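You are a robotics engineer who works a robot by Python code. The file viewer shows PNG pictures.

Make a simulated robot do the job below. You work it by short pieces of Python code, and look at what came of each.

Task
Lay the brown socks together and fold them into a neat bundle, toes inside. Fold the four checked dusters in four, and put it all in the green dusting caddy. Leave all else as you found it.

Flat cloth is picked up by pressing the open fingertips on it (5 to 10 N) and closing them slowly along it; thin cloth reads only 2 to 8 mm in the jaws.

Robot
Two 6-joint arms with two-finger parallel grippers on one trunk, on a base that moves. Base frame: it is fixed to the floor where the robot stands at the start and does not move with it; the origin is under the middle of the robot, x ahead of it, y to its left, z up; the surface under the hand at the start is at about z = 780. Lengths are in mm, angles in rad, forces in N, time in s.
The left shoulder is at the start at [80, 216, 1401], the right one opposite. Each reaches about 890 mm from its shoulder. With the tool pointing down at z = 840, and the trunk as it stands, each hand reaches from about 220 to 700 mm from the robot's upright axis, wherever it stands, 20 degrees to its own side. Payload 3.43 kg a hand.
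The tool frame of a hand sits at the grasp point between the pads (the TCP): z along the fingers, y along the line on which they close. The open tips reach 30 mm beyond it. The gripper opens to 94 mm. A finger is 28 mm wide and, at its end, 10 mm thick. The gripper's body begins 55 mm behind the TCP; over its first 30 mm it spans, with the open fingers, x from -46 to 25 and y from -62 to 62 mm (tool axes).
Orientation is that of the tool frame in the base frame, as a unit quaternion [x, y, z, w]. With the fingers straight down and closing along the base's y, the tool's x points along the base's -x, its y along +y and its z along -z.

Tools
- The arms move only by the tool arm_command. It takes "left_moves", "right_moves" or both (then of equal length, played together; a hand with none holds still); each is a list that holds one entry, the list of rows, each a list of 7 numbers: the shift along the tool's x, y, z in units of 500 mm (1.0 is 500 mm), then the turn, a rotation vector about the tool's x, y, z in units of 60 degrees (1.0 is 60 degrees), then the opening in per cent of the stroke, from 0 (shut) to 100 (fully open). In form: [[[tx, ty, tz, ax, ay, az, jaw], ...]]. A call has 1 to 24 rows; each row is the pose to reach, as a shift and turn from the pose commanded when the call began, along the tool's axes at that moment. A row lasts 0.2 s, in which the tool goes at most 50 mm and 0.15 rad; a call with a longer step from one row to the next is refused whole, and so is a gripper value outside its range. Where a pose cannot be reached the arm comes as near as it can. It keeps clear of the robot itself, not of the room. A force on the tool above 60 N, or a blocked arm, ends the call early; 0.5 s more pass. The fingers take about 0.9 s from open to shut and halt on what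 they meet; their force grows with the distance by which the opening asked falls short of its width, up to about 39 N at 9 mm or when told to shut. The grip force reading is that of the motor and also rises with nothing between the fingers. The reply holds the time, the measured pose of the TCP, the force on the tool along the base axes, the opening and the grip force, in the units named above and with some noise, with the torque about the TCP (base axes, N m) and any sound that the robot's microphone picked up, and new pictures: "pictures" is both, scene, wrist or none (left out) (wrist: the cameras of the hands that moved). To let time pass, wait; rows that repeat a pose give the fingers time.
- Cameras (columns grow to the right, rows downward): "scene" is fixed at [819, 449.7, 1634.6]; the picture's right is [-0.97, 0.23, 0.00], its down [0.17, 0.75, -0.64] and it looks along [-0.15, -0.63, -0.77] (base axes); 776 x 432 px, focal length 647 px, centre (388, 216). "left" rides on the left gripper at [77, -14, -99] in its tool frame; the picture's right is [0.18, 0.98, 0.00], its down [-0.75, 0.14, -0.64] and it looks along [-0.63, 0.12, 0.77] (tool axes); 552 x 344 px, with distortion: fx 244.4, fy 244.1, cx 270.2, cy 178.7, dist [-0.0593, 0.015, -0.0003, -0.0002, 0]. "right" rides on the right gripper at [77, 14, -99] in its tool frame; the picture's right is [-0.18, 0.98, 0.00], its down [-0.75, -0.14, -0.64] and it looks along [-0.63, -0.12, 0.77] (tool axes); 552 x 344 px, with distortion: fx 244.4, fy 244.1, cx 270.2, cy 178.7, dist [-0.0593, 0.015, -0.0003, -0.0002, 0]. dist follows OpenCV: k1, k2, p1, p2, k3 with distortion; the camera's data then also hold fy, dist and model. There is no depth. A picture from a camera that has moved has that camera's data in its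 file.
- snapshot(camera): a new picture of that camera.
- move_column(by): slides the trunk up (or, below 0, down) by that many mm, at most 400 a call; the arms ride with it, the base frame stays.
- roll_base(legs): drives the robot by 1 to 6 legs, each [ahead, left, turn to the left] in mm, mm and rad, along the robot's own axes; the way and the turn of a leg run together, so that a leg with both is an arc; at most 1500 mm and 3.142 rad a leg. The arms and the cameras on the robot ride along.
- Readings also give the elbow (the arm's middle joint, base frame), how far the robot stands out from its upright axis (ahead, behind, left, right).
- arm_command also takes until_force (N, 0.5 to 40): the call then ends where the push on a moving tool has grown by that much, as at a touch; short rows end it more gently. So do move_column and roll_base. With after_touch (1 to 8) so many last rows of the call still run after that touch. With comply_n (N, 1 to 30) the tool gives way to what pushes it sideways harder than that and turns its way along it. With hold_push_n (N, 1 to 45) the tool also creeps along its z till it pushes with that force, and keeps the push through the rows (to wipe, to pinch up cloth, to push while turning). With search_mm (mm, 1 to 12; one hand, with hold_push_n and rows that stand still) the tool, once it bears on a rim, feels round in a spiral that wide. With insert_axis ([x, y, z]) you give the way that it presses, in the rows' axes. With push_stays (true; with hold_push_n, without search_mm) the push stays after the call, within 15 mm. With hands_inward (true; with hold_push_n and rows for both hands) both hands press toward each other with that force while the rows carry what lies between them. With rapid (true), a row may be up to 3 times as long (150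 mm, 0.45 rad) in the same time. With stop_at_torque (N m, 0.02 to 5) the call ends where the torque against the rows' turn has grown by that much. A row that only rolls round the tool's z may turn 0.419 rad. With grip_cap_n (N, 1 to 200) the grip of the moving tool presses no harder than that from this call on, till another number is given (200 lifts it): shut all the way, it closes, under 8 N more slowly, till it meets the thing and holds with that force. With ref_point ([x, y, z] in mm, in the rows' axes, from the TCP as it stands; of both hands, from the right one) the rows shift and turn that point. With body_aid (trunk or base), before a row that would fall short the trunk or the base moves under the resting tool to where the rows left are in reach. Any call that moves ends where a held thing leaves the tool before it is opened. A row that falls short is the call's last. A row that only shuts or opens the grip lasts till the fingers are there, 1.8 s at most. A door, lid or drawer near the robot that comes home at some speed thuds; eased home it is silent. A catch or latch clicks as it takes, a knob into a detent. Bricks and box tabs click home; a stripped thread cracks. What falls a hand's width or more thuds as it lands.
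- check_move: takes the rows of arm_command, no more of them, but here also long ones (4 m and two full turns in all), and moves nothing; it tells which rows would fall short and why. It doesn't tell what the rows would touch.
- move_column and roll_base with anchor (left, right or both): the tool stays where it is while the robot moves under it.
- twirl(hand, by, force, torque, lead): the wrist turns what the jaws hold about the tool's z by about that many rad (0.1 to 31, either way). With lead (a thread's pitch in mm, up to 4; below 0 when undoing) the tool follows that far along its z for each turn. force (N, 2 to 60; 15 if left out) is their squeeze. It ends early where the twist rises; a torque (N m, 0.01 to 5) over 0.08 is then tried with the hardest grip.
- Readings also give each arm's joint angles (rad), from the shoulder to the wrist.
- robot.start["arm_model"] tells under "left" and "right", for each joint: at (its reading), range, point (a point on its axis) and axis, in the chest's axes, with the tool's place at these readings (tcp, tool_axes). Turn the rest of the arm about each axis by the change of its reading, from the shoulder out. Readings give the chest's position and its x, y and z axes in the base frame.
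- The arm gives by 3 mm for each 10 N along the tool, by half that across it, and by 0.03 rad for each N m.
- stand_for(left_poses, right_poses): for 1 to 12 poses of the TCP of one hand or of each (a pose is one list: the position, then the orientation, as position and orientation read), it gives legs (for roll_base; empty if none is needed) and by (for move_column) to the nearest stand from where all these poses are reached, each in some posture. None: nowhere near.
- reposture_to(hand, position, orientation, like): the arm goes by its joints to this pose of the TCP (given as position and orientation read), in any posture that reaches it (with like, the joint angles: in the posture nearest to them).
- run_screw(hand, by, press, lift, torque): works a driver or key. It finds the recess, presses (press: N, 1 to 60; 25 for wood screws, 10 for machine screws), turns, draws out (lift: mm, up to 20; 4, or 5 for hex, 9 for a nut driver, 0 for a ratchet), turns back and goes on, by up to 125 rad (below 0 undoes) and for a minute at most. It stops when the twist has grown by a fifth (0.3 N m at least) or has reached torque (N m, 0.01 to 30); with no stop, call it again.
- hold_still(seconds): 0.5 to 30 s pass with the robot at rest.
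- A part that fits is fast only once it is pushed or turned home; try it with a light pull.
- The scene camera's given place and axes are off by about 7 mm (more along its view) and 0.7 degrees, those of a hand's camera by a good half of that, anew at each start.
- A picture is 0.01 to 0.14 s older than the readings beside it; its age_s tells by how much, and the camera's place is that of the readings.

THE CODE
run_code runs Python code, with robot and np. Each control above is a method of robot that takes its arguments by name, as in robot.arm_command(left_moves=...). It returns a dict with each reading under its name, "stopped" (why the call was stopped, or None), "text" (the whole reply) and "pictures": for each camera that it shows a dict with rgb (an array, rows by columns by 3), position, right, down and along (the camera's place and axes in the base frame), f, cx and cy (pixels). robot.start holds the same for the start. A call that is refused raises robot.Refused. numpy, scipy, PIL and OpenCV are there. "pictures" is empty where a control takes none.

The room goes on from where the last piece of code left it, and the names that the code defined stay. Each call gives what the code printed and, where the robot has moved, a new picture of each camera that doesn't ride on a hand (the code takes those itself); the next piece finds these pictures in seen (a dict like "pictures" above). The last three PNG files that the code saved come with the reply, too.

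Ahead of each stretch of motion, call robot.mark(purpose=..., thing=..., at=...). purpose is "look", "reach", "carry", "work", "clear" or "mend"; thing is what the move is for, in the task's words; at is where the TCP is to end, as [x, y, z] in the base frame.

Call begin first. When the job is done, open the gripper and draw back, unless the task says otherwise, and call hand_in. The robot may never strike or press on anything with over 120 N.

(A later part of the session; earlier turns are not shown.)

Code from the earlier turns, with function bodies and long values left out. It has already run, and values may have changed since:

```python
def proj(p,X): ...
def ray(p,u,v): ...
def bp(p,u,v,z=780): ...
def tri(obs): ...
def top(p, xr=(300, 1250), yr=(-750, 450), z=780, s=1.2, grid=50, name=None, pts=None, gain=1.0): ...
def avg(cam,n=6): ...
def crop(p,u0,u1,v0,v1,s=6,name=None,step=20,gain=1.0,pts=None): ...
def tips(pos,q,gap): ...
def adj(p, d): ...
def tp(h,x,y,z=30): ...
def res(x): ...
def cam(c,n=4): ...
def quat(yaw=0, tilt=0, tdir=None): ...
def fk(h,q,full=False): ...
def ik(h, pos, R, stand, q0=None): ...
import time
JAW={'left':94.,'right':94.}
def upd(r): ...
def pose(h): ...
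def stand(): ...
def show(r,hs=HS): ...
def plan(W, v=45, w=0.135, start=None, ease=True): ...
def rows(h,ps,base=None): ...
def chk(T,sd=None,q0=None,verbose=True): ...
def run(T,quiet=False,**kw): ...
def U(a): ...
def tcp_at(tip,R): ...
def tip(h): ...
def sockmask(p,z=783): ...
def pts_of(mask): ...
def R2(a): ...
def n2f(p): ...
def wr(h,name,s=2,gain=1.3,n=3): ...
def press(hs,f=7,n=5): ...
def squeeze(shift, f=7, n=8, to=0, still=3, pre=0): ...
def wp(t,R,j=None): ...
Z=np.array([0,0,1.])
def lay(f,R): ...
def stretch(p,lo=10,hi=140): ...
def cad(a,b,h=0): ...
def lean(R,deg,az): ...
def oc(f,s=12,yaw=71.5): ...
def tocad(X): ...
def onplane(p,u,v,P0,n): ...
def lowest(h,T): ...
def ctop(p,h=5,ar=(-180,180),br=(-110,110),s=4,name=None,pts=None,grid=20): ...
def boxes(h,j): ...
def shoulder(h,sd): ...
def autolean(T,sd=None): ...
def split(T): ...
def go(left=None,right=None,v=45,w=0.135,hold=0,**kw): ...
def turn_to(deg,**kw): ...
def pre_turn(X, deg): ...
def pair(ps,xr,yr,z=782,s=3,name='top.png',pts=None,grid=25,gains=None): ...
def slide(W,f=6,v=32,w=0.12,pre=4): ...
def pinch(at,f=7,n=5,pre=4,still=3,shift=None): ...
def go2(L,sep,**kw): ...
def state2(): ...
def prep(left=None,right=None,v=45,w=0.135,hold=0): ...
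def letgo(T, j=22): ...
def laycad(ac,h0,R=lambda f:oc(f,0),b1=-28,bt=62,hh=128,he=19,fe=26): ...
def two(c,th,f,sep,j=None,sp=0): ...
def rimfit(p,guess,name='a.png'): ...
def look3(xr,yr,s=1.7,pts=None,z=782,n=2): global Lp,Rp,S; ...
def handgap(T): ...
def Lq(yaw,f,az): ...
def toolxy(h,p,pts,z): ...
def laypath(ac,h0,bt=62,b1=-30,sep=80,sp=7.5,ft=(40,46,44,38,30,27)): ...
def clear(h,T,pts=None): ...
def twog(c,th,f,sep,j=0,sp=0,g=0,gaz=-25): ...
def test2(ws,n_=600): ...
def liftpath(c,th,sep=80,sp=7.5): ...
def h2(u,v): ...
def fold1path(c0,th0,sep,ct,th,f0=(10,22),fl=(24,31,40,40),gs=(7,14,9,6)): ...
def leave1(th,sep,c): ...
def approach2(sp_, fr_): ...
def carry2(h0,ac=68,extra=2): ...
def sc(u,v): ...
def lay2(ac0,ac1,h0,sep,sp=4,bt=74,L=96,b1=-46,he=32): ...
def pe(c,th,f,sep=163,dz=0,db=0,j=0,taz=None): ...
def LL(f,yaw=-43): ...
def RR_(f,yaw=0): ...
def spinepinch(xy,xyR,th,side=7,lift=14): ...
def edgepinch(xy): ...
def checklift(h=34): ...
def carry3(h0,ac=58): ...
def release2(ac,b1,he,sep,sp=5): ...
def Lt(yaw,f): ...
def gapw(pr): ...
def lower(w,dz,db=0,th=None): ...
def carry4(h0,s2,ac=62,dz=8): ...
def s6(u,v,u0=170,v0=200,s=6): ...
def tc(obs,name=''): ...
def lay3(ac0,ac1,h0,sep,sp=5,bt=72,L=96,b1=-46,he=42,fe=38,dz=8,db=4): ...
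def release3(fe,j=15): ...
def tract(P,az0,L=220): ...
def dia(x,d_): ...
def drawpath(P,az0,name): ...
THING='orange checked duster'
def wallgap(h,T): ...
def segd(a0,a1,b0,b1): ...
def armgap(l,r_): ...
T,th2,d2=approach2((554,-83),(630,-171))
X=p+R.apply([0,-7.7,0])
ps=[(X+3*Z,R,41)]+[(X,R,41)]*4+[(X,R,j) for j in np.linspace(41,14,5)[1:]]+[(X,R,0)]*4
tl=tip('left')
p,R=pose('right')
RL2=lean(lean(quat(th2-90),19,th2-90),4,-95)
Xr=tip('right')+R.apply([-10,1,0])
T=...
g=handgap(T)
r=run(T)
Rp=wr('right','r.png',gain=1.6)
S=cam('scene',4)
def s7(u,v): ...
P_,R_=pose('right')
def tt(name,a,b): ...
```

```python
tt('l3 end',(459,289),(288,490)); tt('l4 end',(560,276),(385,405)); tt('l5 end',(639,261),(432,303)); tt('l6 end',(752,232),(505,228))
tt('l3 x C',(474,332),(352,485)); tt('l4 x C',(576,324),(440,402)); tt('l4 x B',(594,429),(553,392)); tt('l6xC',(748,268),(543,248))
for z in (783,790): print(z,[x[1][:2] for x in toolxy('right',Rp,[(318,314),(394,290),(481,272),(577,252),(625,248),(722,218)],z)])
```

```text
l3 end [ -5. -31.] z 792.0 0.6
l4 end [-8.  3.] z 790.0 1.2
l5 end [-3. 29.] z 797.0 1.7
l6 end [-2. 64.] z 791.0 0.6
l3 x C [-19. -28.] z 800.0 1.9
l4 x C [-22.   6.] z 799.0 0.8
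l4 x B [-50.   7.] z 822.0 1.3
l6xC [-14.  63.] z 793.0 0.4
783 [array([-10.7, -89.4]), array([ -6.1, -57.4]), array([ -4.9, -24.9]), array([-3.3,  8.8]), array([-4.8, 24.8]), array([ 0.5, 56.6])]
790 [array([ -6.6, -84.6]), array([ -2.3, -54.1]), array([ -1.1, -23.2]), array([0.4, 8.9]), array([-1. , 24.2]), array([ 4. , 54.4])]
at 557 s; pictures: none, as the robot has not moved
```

```python
p,R=pose('right'); X=p+R.apply([-15,0.5,0])
robot.mark(purpose='work',thing=THING,at=[float(X[0]),float(X[1]),812])
X[2]=815
g=handgap({'left':[(*pose('left'),3)]*2,'right':[(X+22*Z,R,62),(X-3*Z,R,3)]}); print(g); assert g[0]>3
run({'right':[(p+R.apply([-7,0,-4]),R,60),(X+24*Z,R,62)]},quiet=True)
ps=[(X+14*Z,R,62),(X+7*Z,R,62)]+[(X+4*Z,R,62)]*4+[(X+4*Z,R,j) for j in np.linspace(62,14,8)[1:]]+[(X+4*Z,R,0)]*4
r=upd(robot.arm_command(right_moves=[rows('right',ps)],hold_push_n=7)); JAW['right']=0; show(r,['right'])
time.sleep(0.6)
Lp=wr('left','l.png'); Rp=wr('right','r.png',gain=1.6)
S=cam('scene',4); crop(S,360,480,190,340,s=7,name='c.png',step=0,gain=1.4)
```

```text
(27.4, 'back', 0)
t 563.7 stopped: None chest [  83.1   39.5  -12.1 1285.2]
  right [607.0, -150.0, 813.6] F [1.2, 0.4, 9.3] gap 4.1 gf 38.7 q [-0.286, 0.407, 0.0, 1.442, 0.007, -1.852, -2.201] el [293.0, -175.0, 967.0]
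  | right joints allow a turn about the tool's z of: [5.061, -0.698]
at 564 s; pictures: scene, l.png, r.png, c.png
```

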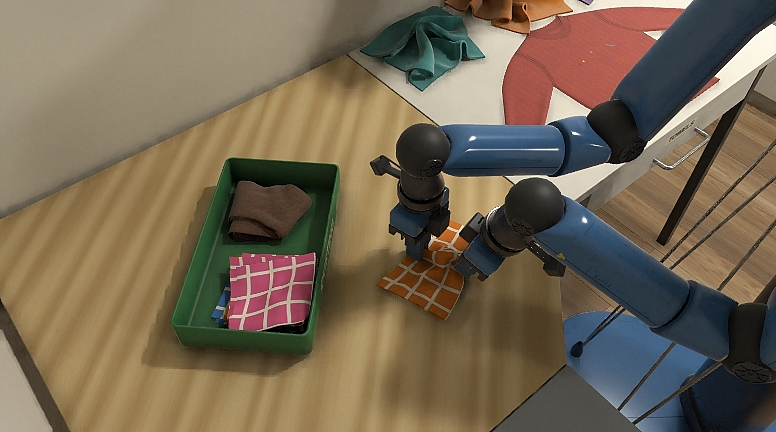

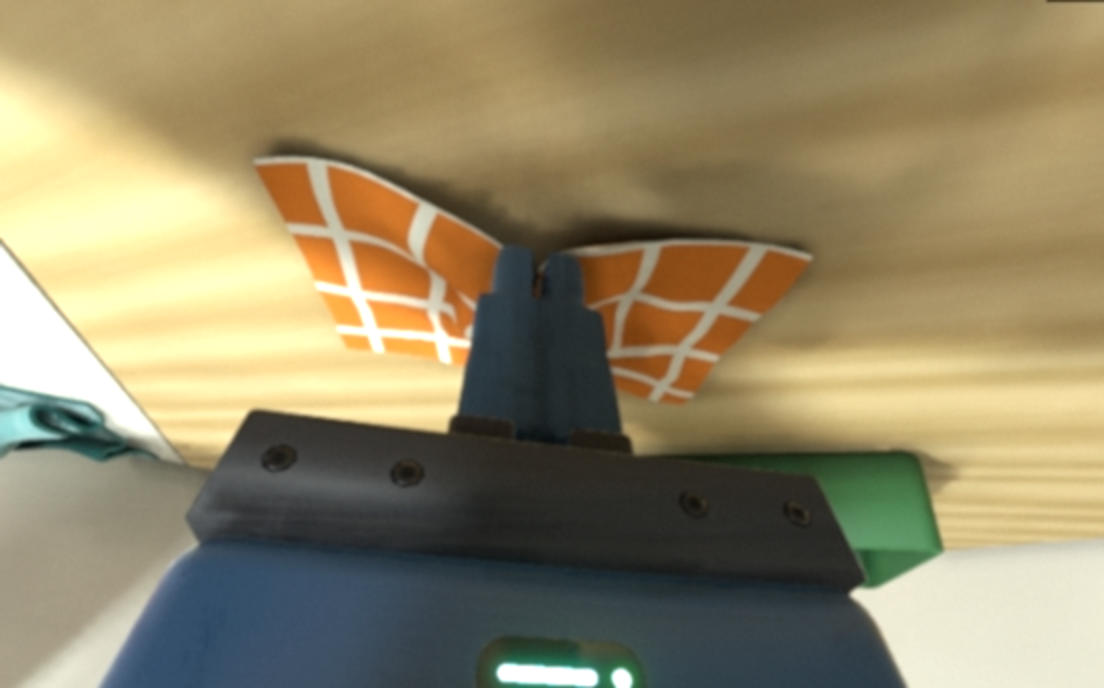

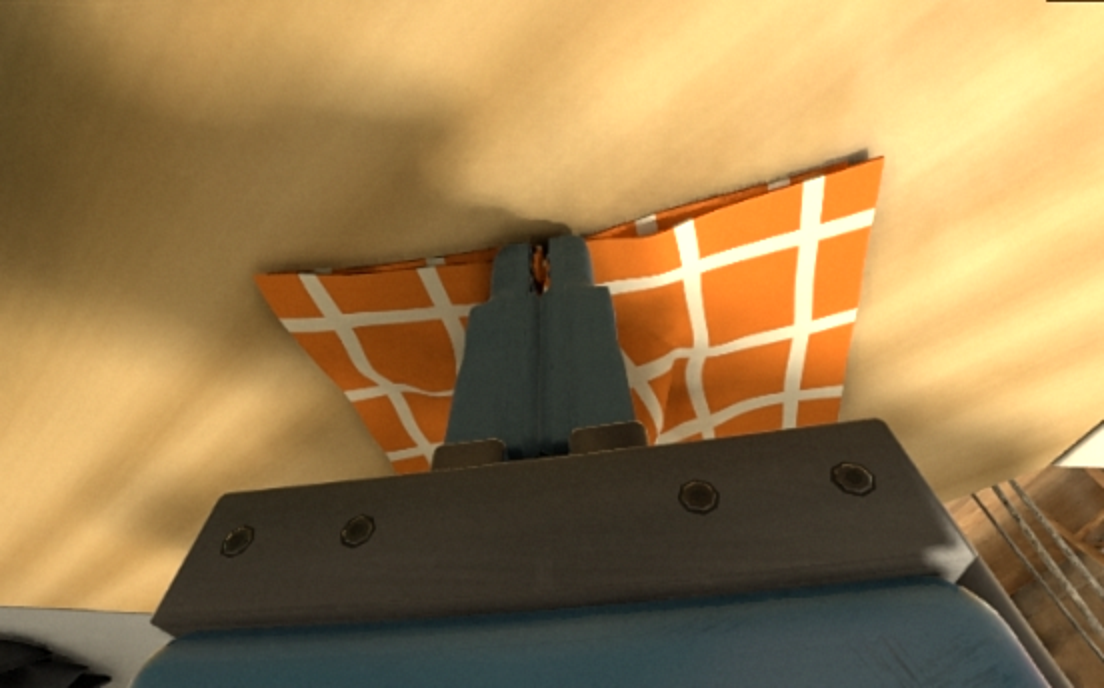

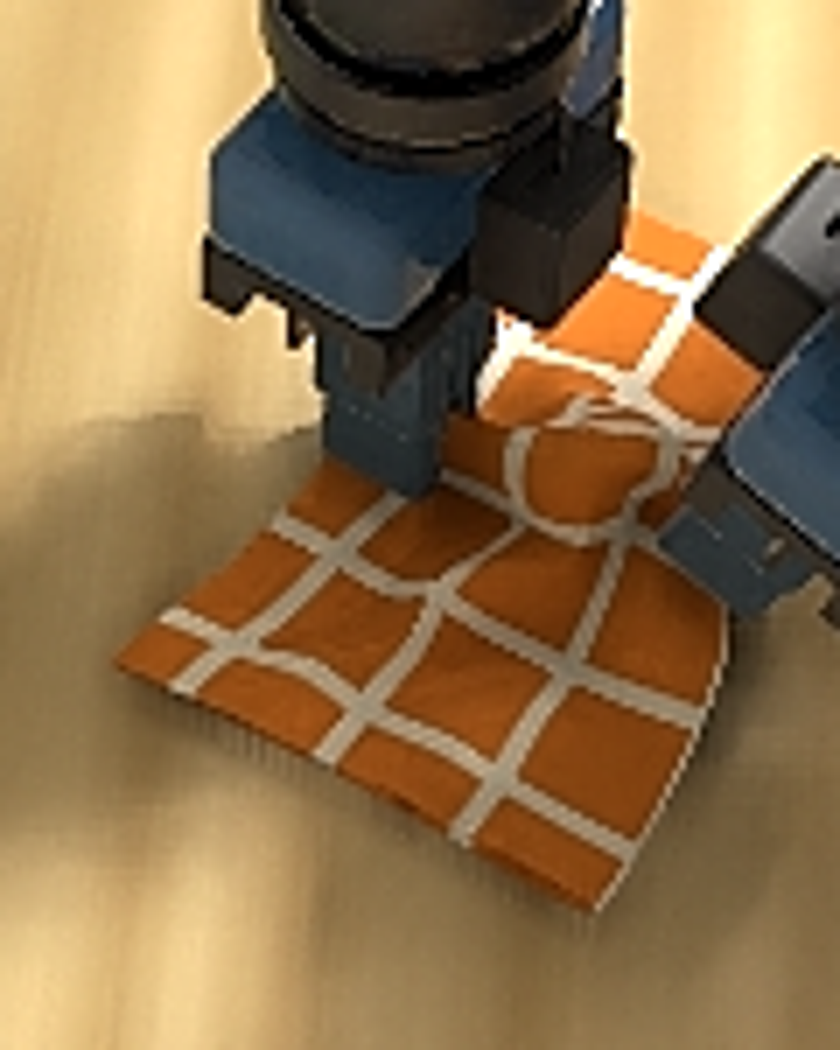

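```python
c,th,sep=state2(); print(c,th,sep)
sep=np.linalg.norm((tip('left')-tip('right'))[:2])
w1=twog([c[0],c[1],780+34],th-3,0,sep+6,0,7,2); w2=twog([c[0]+2,c[1],780+78],th-6,0,sep+9,0,6,9)
T=prep(left=[w1[0],w2[0]],right=[w1[1],w2[1]],v=[14,20],w=0.1); g=handgap(T); print(g); assert g[0]>3
robot.mark(purpose='work',thing=THING,at=list(map(float,w2[0][0])))
r=run(T); time.sleep(0.5)
print(state2())
Lp=wr('left','l.png'); Rp=wr('right','r.png',gain=1.6)
S=cam('scene',4); crop(S,360,500,190,340,s=6,name='c.png',step=0,gain=1.4)
```

```text
[ 576.15 -121.11  792.66] 46.88333379714382 86.07053948669021
right extra tilt [0. 0. 0. 0. 2. 2.]
left 6 rows; worst ik 0.0 at 2 last 0.0 min elbow z 933 max dq 0.1 end q [-0.56  0.24  0.    1.91 -0.04 -1.9  -0.11]
right 6 rows; worst ik 0.0 at 0 last 0.0 min elbow z 965 max dq 0.11 end q [-0.27  0.4   0.    1.7   0.01 -1.98 -2.22]
   left rim (191.2, 'back', 2) low (858.8, 'carr', 0)
   right rim (70.2, 'cam', 0) low (856.8, 'carr', 0)
(17.7, 'back', 5)
t 565.5 stopped: None chest [  83.6   39.4  -12.1 1285.2]
  left [541.8, -81.7, 886.8] F [-0.9, -0.5, -1.0] gap 3.4 gf 39.0 q [-0.565, 0.244, 0.0, 1.904, -0.047, -1.902, -0.106] el [295.0, 147.0, 943.0]
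  right [604.9, -157.5, 884.9] F [-0.6, 1.7, -0.5] gap 3.7 gf 39.3 q [-0.267, 0.393, 0.0, 1.693, 0.014, -1.981, -2.227] el [289.0, -178.0, 965.0]
  | left joints allow a turn about the tool's z of: [2.793, -1.222] | right joints allow a turn about the tool's z of: [5.236, -0.698]
(array([ 578.  , -121.39,  856.41]), np.float64(40.159148027536475), np.float64(93.03101514859455))
at 566 s; pictures: scene, l.png, r.png, c.png
```

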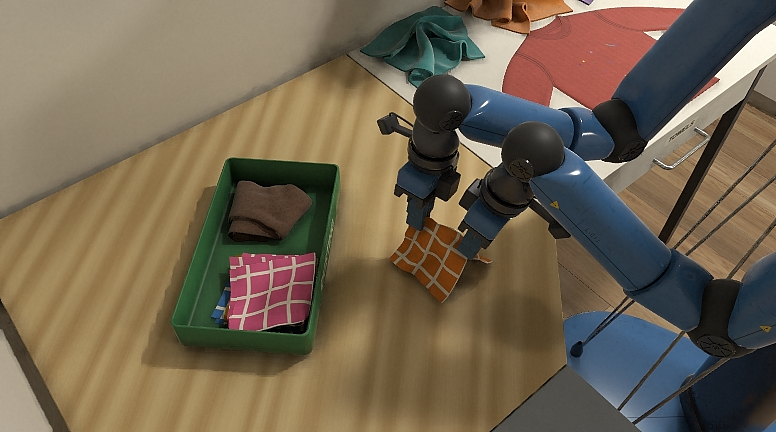

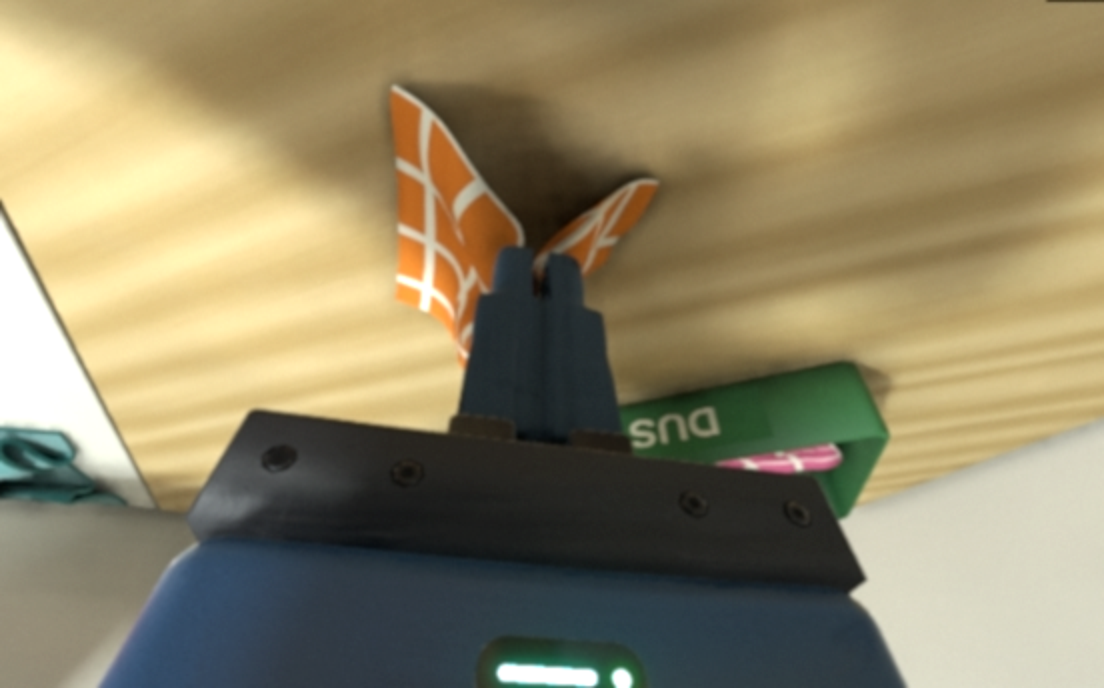

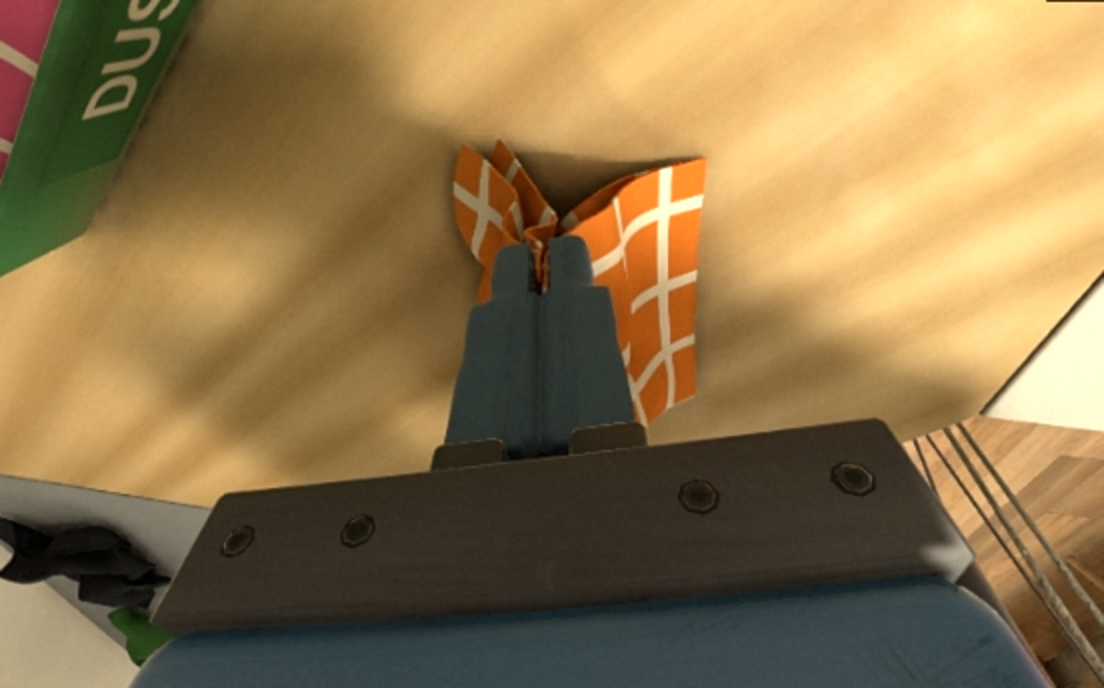

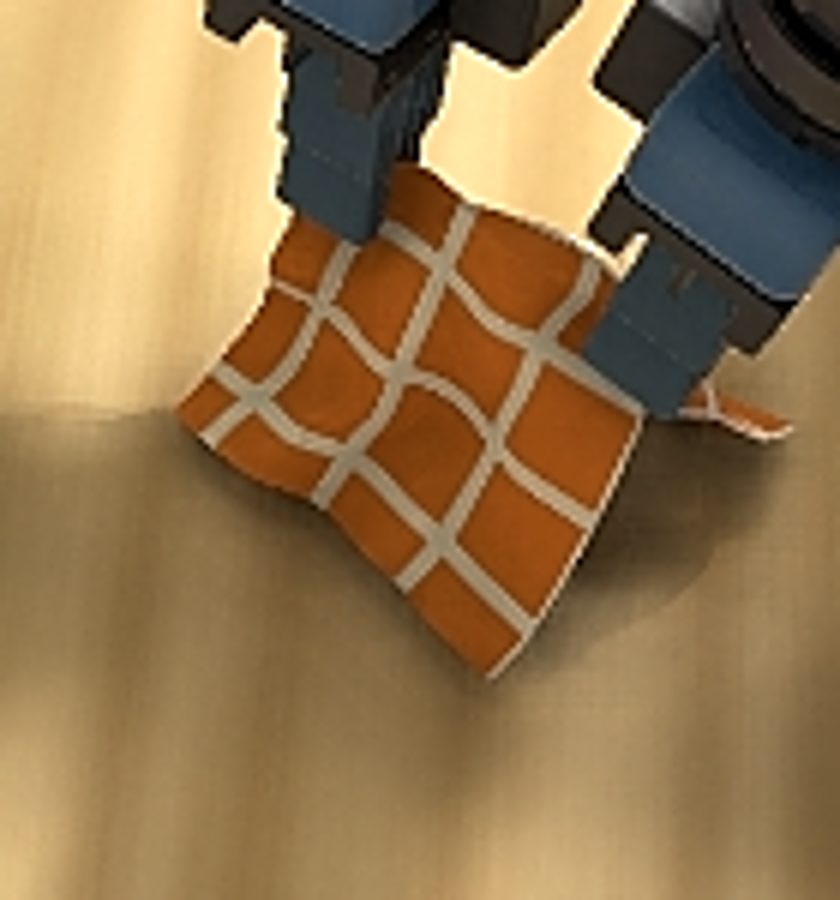

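```python
SEP2=95; h0=28
T=carry4(h0-8,SEP2,ac=68,dz=0)
r=run(T); time.sleep(0.9)
print('tips',tocad(tip('left')).round(),tocad(tip('right')).round())
Lp=wr('left','l.png'); Rp=wr('right','r.png',gain=1.7)
S=cam('scene',4); crop(S,140,320,200,360,s=6,name='c.png',step=0,gain=1.4)
```

```text
left 17 rows; worst ik 0.0 at 15 last 0.0 min elbow z 941 max dq 0.18 end q [-0.21  0.93  0.    0.73  0.02 -0.82 -1.51]
right 17 rows; worst ik 0.0 at 15 last 0.0 min elbow z 958 max dq 0.17 end q [-0.26  0.88  0.    0.82 -0.25 -0.89 -1.16]
   left rim (82.4, 'fing', 16) low (928.3, 'carr', 0)
   right rim (85.6, 'fing', 16) low (932.9, 'carr', 0)
(17.7, 'back', 5)
t 569.5 stopped: None chest [  83.7   39.3  -12.1 1285.2]
  left [919.5, -92.2, 953.0] F [-0.9, -3.0, -1.2] gap 3.4 gf 38.9 q [-0.215, 0.92, 0.0, 0.75, 0.017, -0.826, -1.515] el [490.0, 105.0, 1095.0]
  right [889.2, -186.9, 952.3] F [-0.3, -0.3, -0.1] gap 3.7 gf 39.4 q [-0.26, 0.887, 0.0, 0.817, -0.236, -0.894, -1.168] el [420.0, -173.0, 1085.0]
  | left joints allow a turn about the tool's z of: [1.396, -2.618] | right joints allow a turn about the tool's z of: [4.189, -1.745]
tips [115.  63. 151.] [ 21.  64. 150.]
at 571 s; pictures: scene, l.png, r.png, c.png
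```

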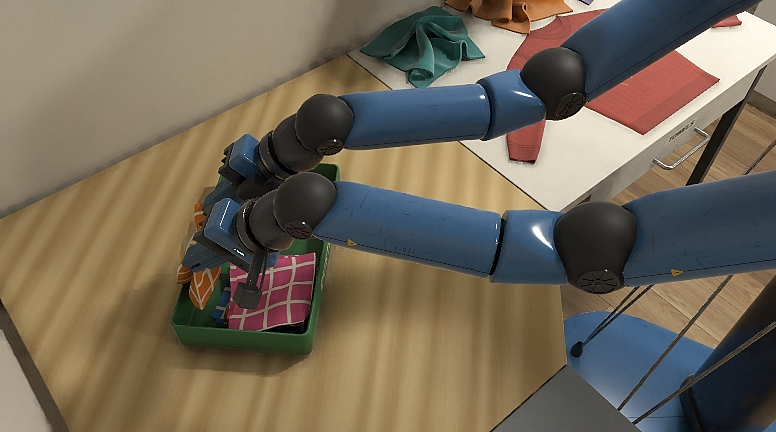

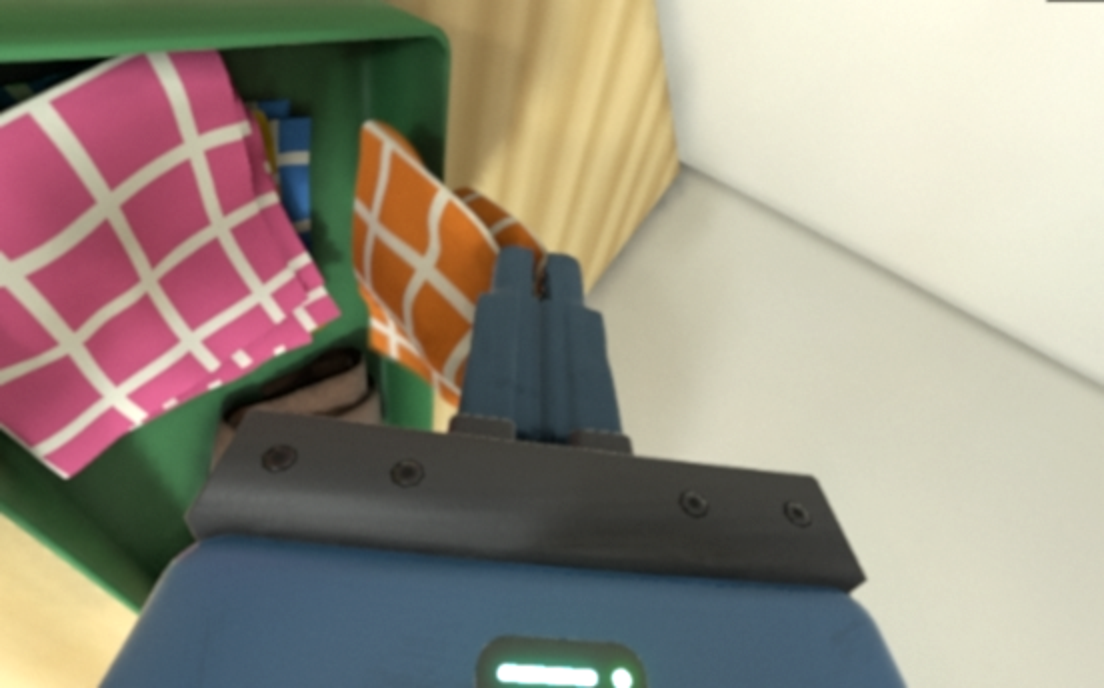

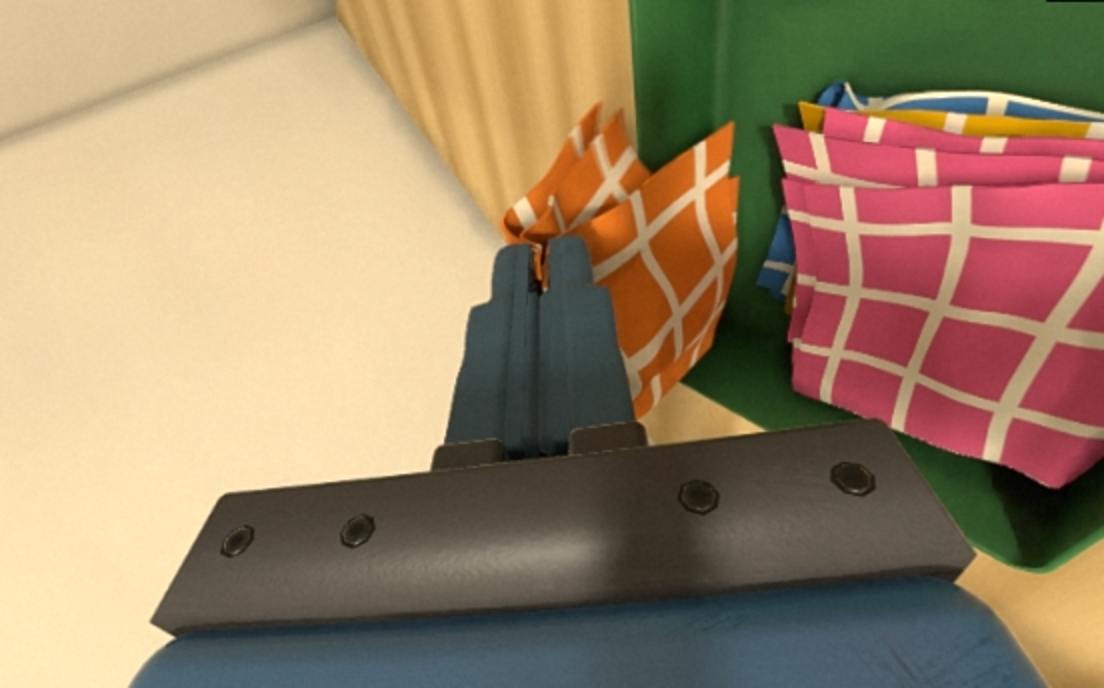

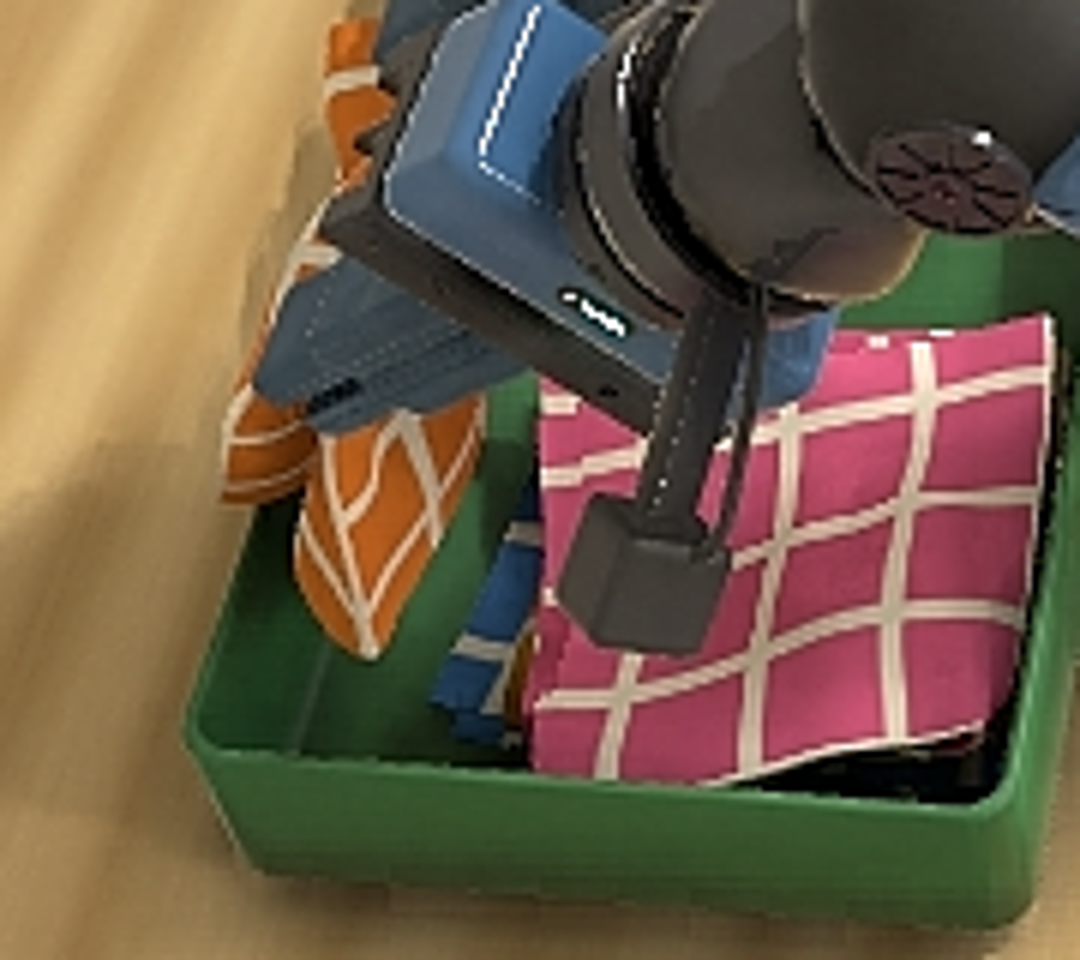

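```python
tc([(Lp,*h2(368,122)),(S,*s6(372,657,140))],'near spine corner')
tc([(Lp,*h2(460,192)),(S,*s6(222,498,140))],'far spine corner')
tc([(Lp,*h2(370,347)),(Rp,*h2(735,122))],'near free corner')
tc([(Lp,*h2(222,55)),(S,*s6(530,775,140)),(Rp,*h2(793,388))],'pink far-left')
tc([(Lp,*h2(68,477)),(S,*s6(1050,316,140))],'pink near-right')
tc([(Lp,*h2(340,313)),(Rp,*h2(774,124))],'pink far-right')
for fe in (34,40,46):
    ws=lay3(68,70,28,SEP2,he=48,fe=fe,dz=0,db=0,L=86,b1=-38,bt=66); print(fe,test2(ws,60))
```

```text
near spine corner [139.  58.  69.] [1.8 1.8]
far spine corner [100. 104.  69.] [0.8 0.8]
near free corner [10. 63. 53.] [0.9 0.9]
pink far-left [151.  26.  35.] [1.9 2.8 1. ]
pink near-right [ -1. -77.  32.] [2. 2.]
pink far-right [19. 60. 29.] [0.6 0.6]
34 ((18.2, 'back', 0), (23.4, 'fing', 4), (23.4, 'fing', 4), 'every row is in reach')
40 ((18.2, 'back', 0), (18.7, 'fing', 4), (18.7, 'fing', 4), 'every row is in reach')
46 ((18.2, 'back', 0), (13.5, 'fing', 4), (13.5, 'fing', 4), 'every row is in reach')
at 571 s; pictures: scene
```

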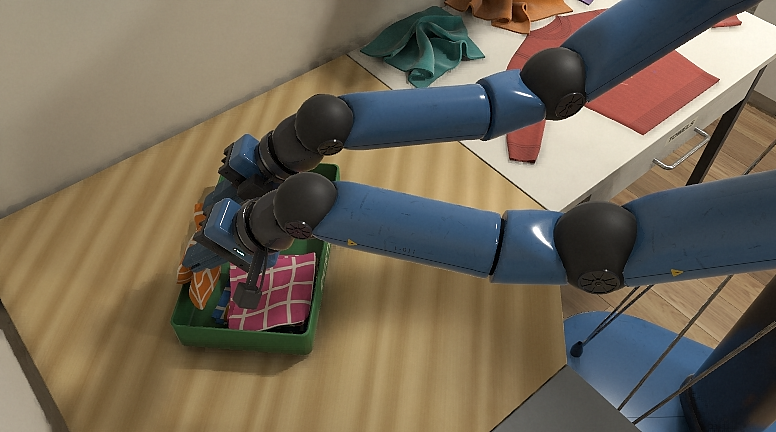

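```python
S=cam('scene',6); crop(S,160,240,190,320,s=8,name='c.png',step=10,gain=1.7)
crop(Lp,165,300,50,215,s=6,name='c2.png',step=0,gain=1.6)
crop(Rp,240,385,40,215,s=6,name='c3.png',step=0,gain=1.6)
for h_ in (60,70,80,90,100,110):
    print(h_,tocad(bp(S,*s6(222,498,140),782+h_)).round(),tocad(bp(Rp,*h2(598,102),782+h_)).round(),tocad(bp(Rp,*h2(622,110),782+h_)).round())
```

```text
60 [ 95. 108.  60.] [  8. 125.  60.] [ 10. 112.  60.]
70 [102. 104.  70.] [  3. 116.  70.] [  5. 103.  70.]
80 [108. 100.  80.] [ -1. 106.  80.] [ 0. 94. 80.]
90 [115.  96.  90.] [-6. 96. 90.] [-4. 85. 90.]
100 [121.  91. 100.] [-10.  87. 100.] [ -9.  77. 100.]
110 [127.  87. 110.] [-15.  77. 110.] [-14.  68. 110.]
at 571 s; pictures: c.png, c2.png, c3.png
```

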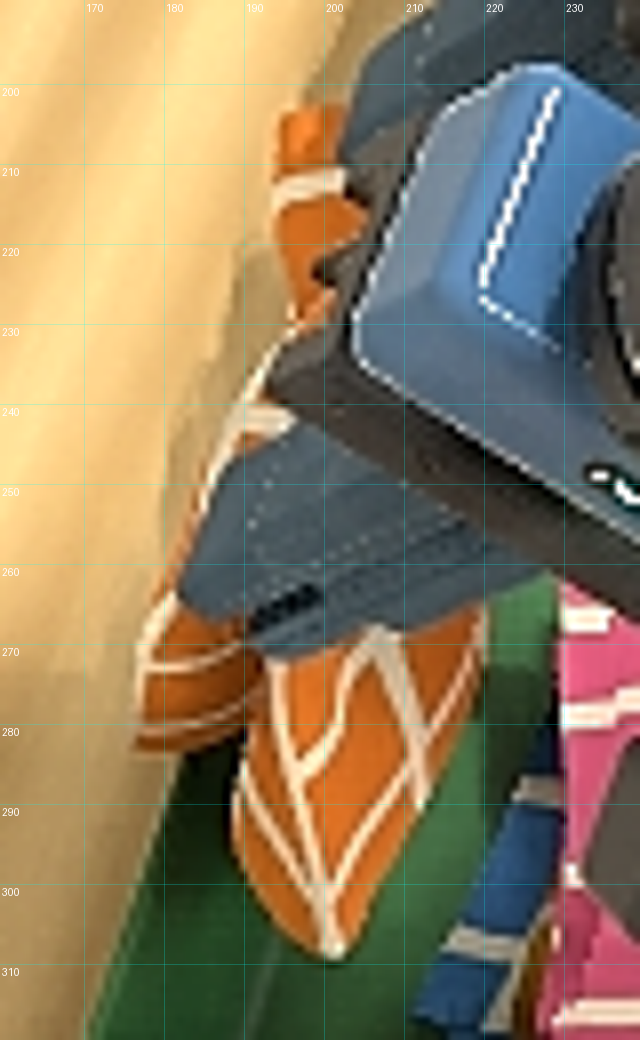

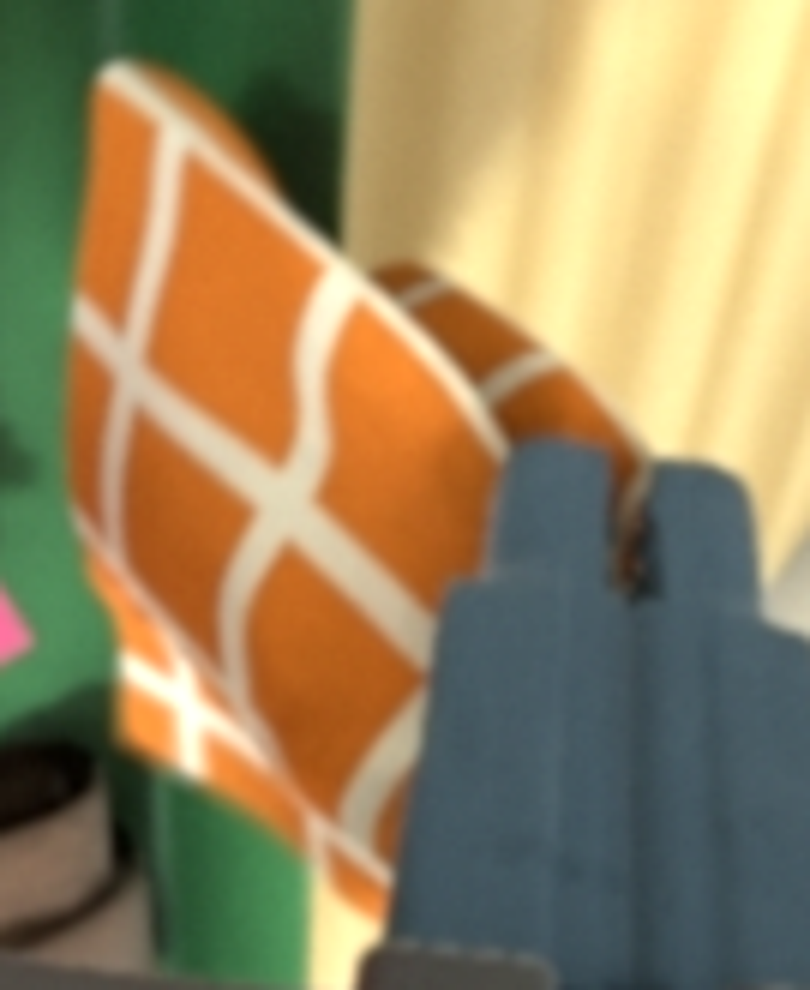

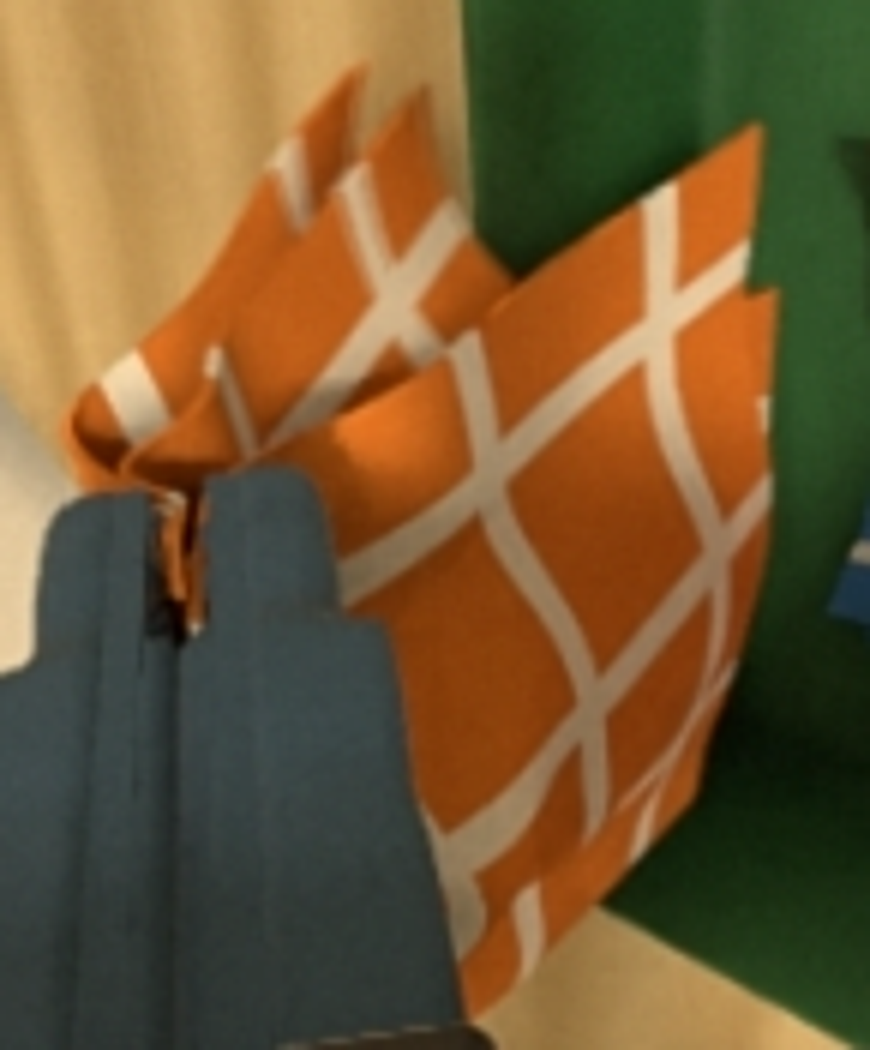

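```python
ws=lay3(60,72,26,SEP2,he=47,fe=40,dz=-2,db=0,L=86,b1=-39,bt=64)
robot.mark(purpose='carry',thing=THING,at=list(map(float,ws[-1][0][0])))
T=prep(left=[w[0] for w in ws[:3]],right=[w[1] for w in ws[:3]],v=22,w=0.1); print(handgap(T))
r=run(T); time.sleep(0.3)
Lp=wr('left','l.png'); Rp=wr('right','r.png',gain=1.7)
S=cam('scene',4); crop(S,170,350,200,360,s=6,name='c.png',step=0,gain=1.4)
```

```text
left 6 rows; worst ik 0.0 at 1 last 0.0 min elbow z 1043 max dq 0.17 end q [-0.23  0.74  0.    0.98  0.01 -0.93 -1.49]
right 6 rows; worst ik 0.0 at 2 last 0.0 min elbow z 1035 max dq 0.12 end q [-0.28  0.71  0.    1.04 -0.23 -0.99 -1.16]
   left rim (49.4, 'fing', 5) low (901.7, 'body', 2)
   right rim (60.2, 'body', 5) low (903.7, 'body', 5)
(17.8, 'back', 0)
t 572.8 stopped: None chest [  83.9   39.3  -12.1 1285.2]
  left [873.8, -80.7, 908.4] F [-0.9, -2.7, -0.9] gap 3.4 gf 38.9 q [-0.229, 0.74, 0.0, 0.979, 0.007, -0.927, -1.491] el [453.0, 118.0, 1043.0]
  right [841.9, -176.3, 909.7] F [0.0, 1.6, 1.0] gap 3.7 gf 39.0 q [-0.281, 0.71, 0.0, 1.038, -0.23, -0.988, -1.162] el [380.0, -170.0, 1035.0]
  | left joints allow a turn about the tool's z of: [1.396, -4.363] | right joints allow a turn about the tool's z of: [2.618, -1.745]
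at 573 s; pictures: scene, l.png, r.png, c.png
```

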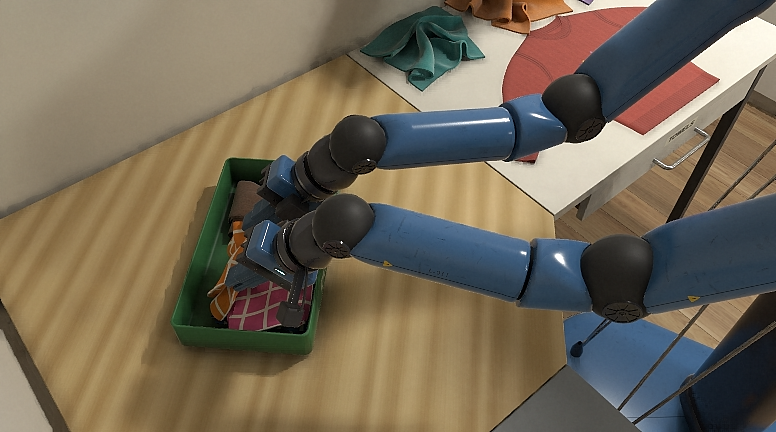

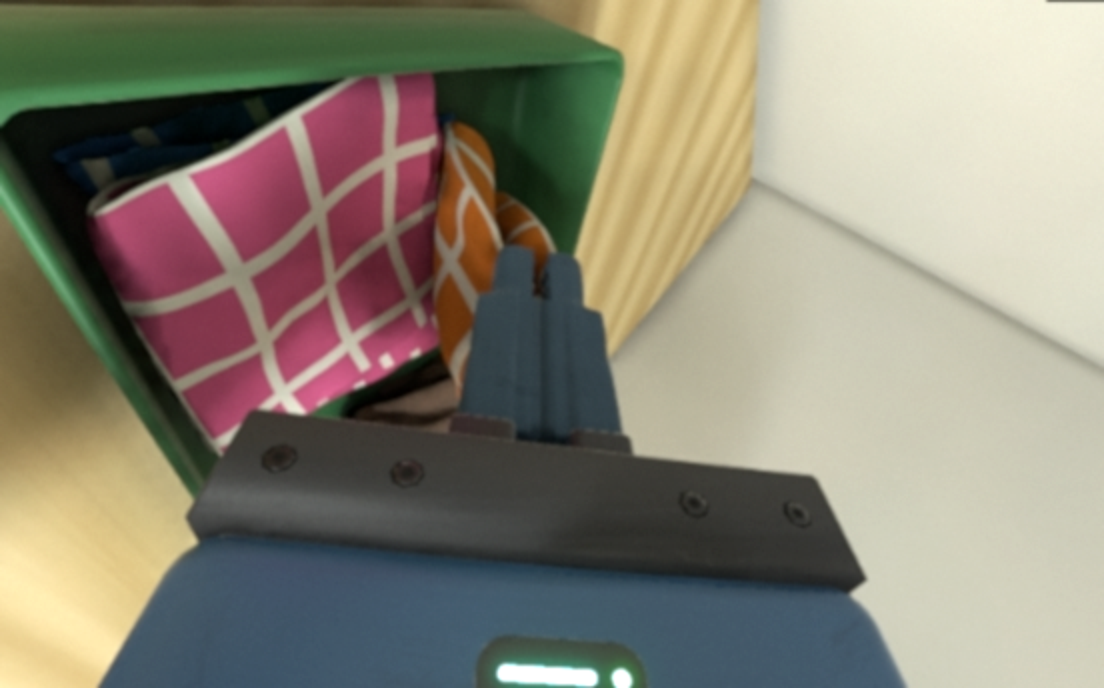

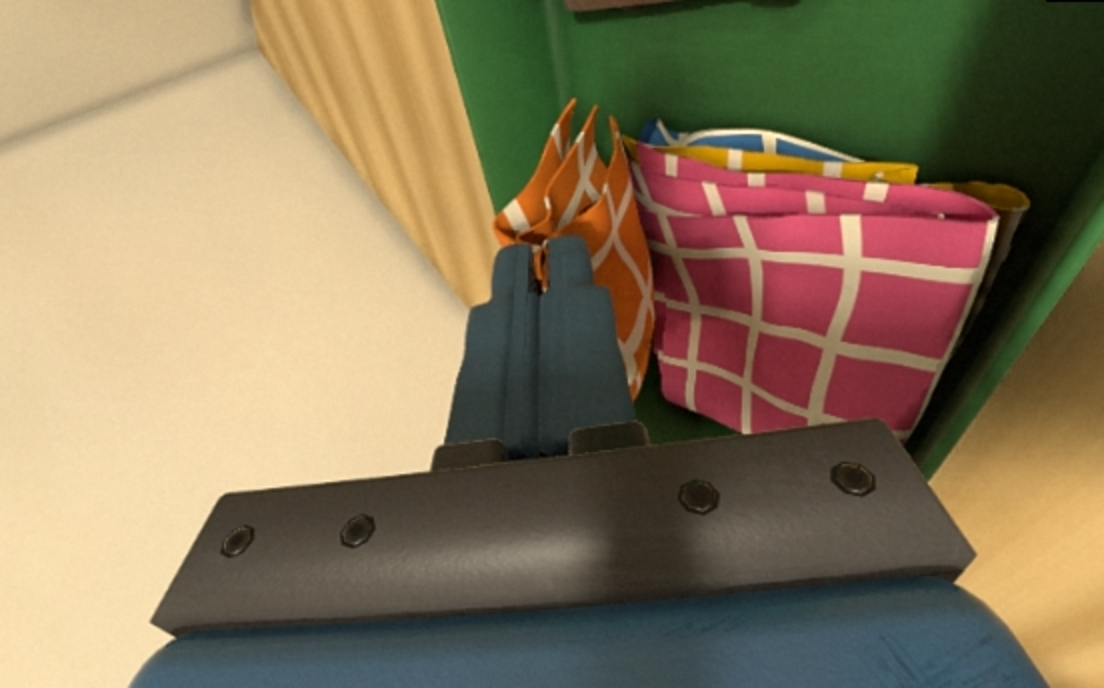

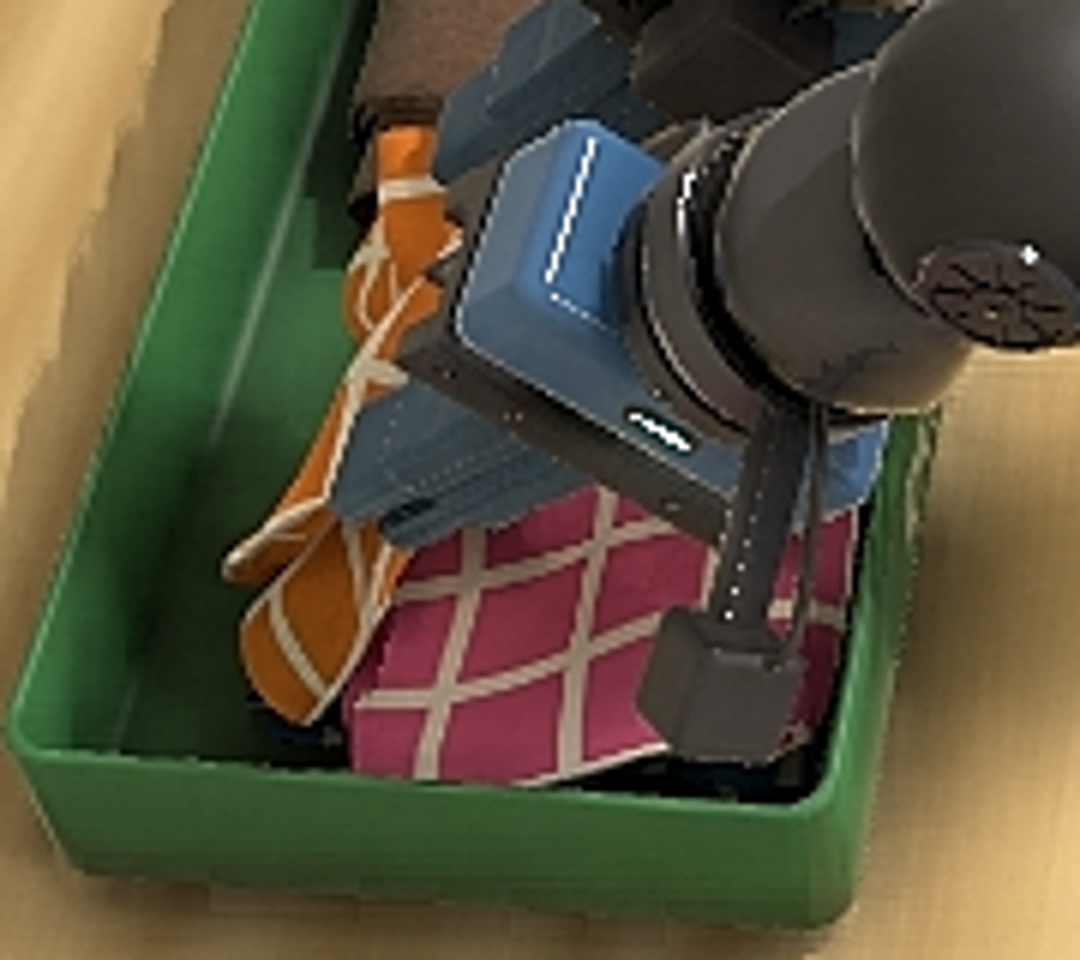

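```python
T=prep(left=[w[0] for w in ws[3:]],right=[w[1] for w in ws[3:]],v=22,w=0.1); g=handgap(T); print(g); assert g[0]>3
r=run(T); time.sleep(0.3)
print(tocad(tip('left')).round(),tocad(tip('right')).round())
Lp=wr('left','l.png'); Rp=wr('right','r.png',gain=1.7)
S=cam('scene',4); crop(S,170,350,200,360,s=6,name='c.png',step=0,gain=1.4)
```

```text
left 5 rows; worst ik 0.0 at 1 last 0.0 min elbow z 1005 max dq 0.06 end q [-0.22  0.59  0.    1.11  0.02 -1.   -1.5 ]
right 5 rows; worst ik 0.0 at 1 last 0.0 min elbow z 1004 max dq 0.04 end q [-0.32  0.59  0.    1.11 -0.22 -1.03 -1.12]
   left rim (17.3, 'fing', 4) low (852.2, 'body', 4)
   right rim (17.3, 'fing', 4) low (852.2, 'body', 4)
(18.2, 'back', 1)
t 574.7 stopped: None chest [  83.7   39.4  -12.1 1285.2]
  left [826.6, -56.1, 851.5] F [-0.3, -3.0, -1.2] gap 3.4 gf 38.9 q [-0.222, 0.588, 0.0, 1.11, 0.021, -0.997, -1.497] el [417.0, 136.0, 1005.0]
  right [794.4, -151.2, 852.3] F [0.1, -0.4, -0.2] gap 3.7 gf 38.9 q [-0.323, 0.585, 0.0, 1.117, -0.227, -1.033, -1.122] el [346.0, -162.0, 1004.0]
  | left joints allow a turn about the tool's z of: [1.396, -4.363] | right joints allow a turn about the tool's z of: [4.014, -1.745]
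[120. -39.  47.] [ 24. -40.  47.]
at 575 s; pictures: scene, l.png, r.png, c.png
```

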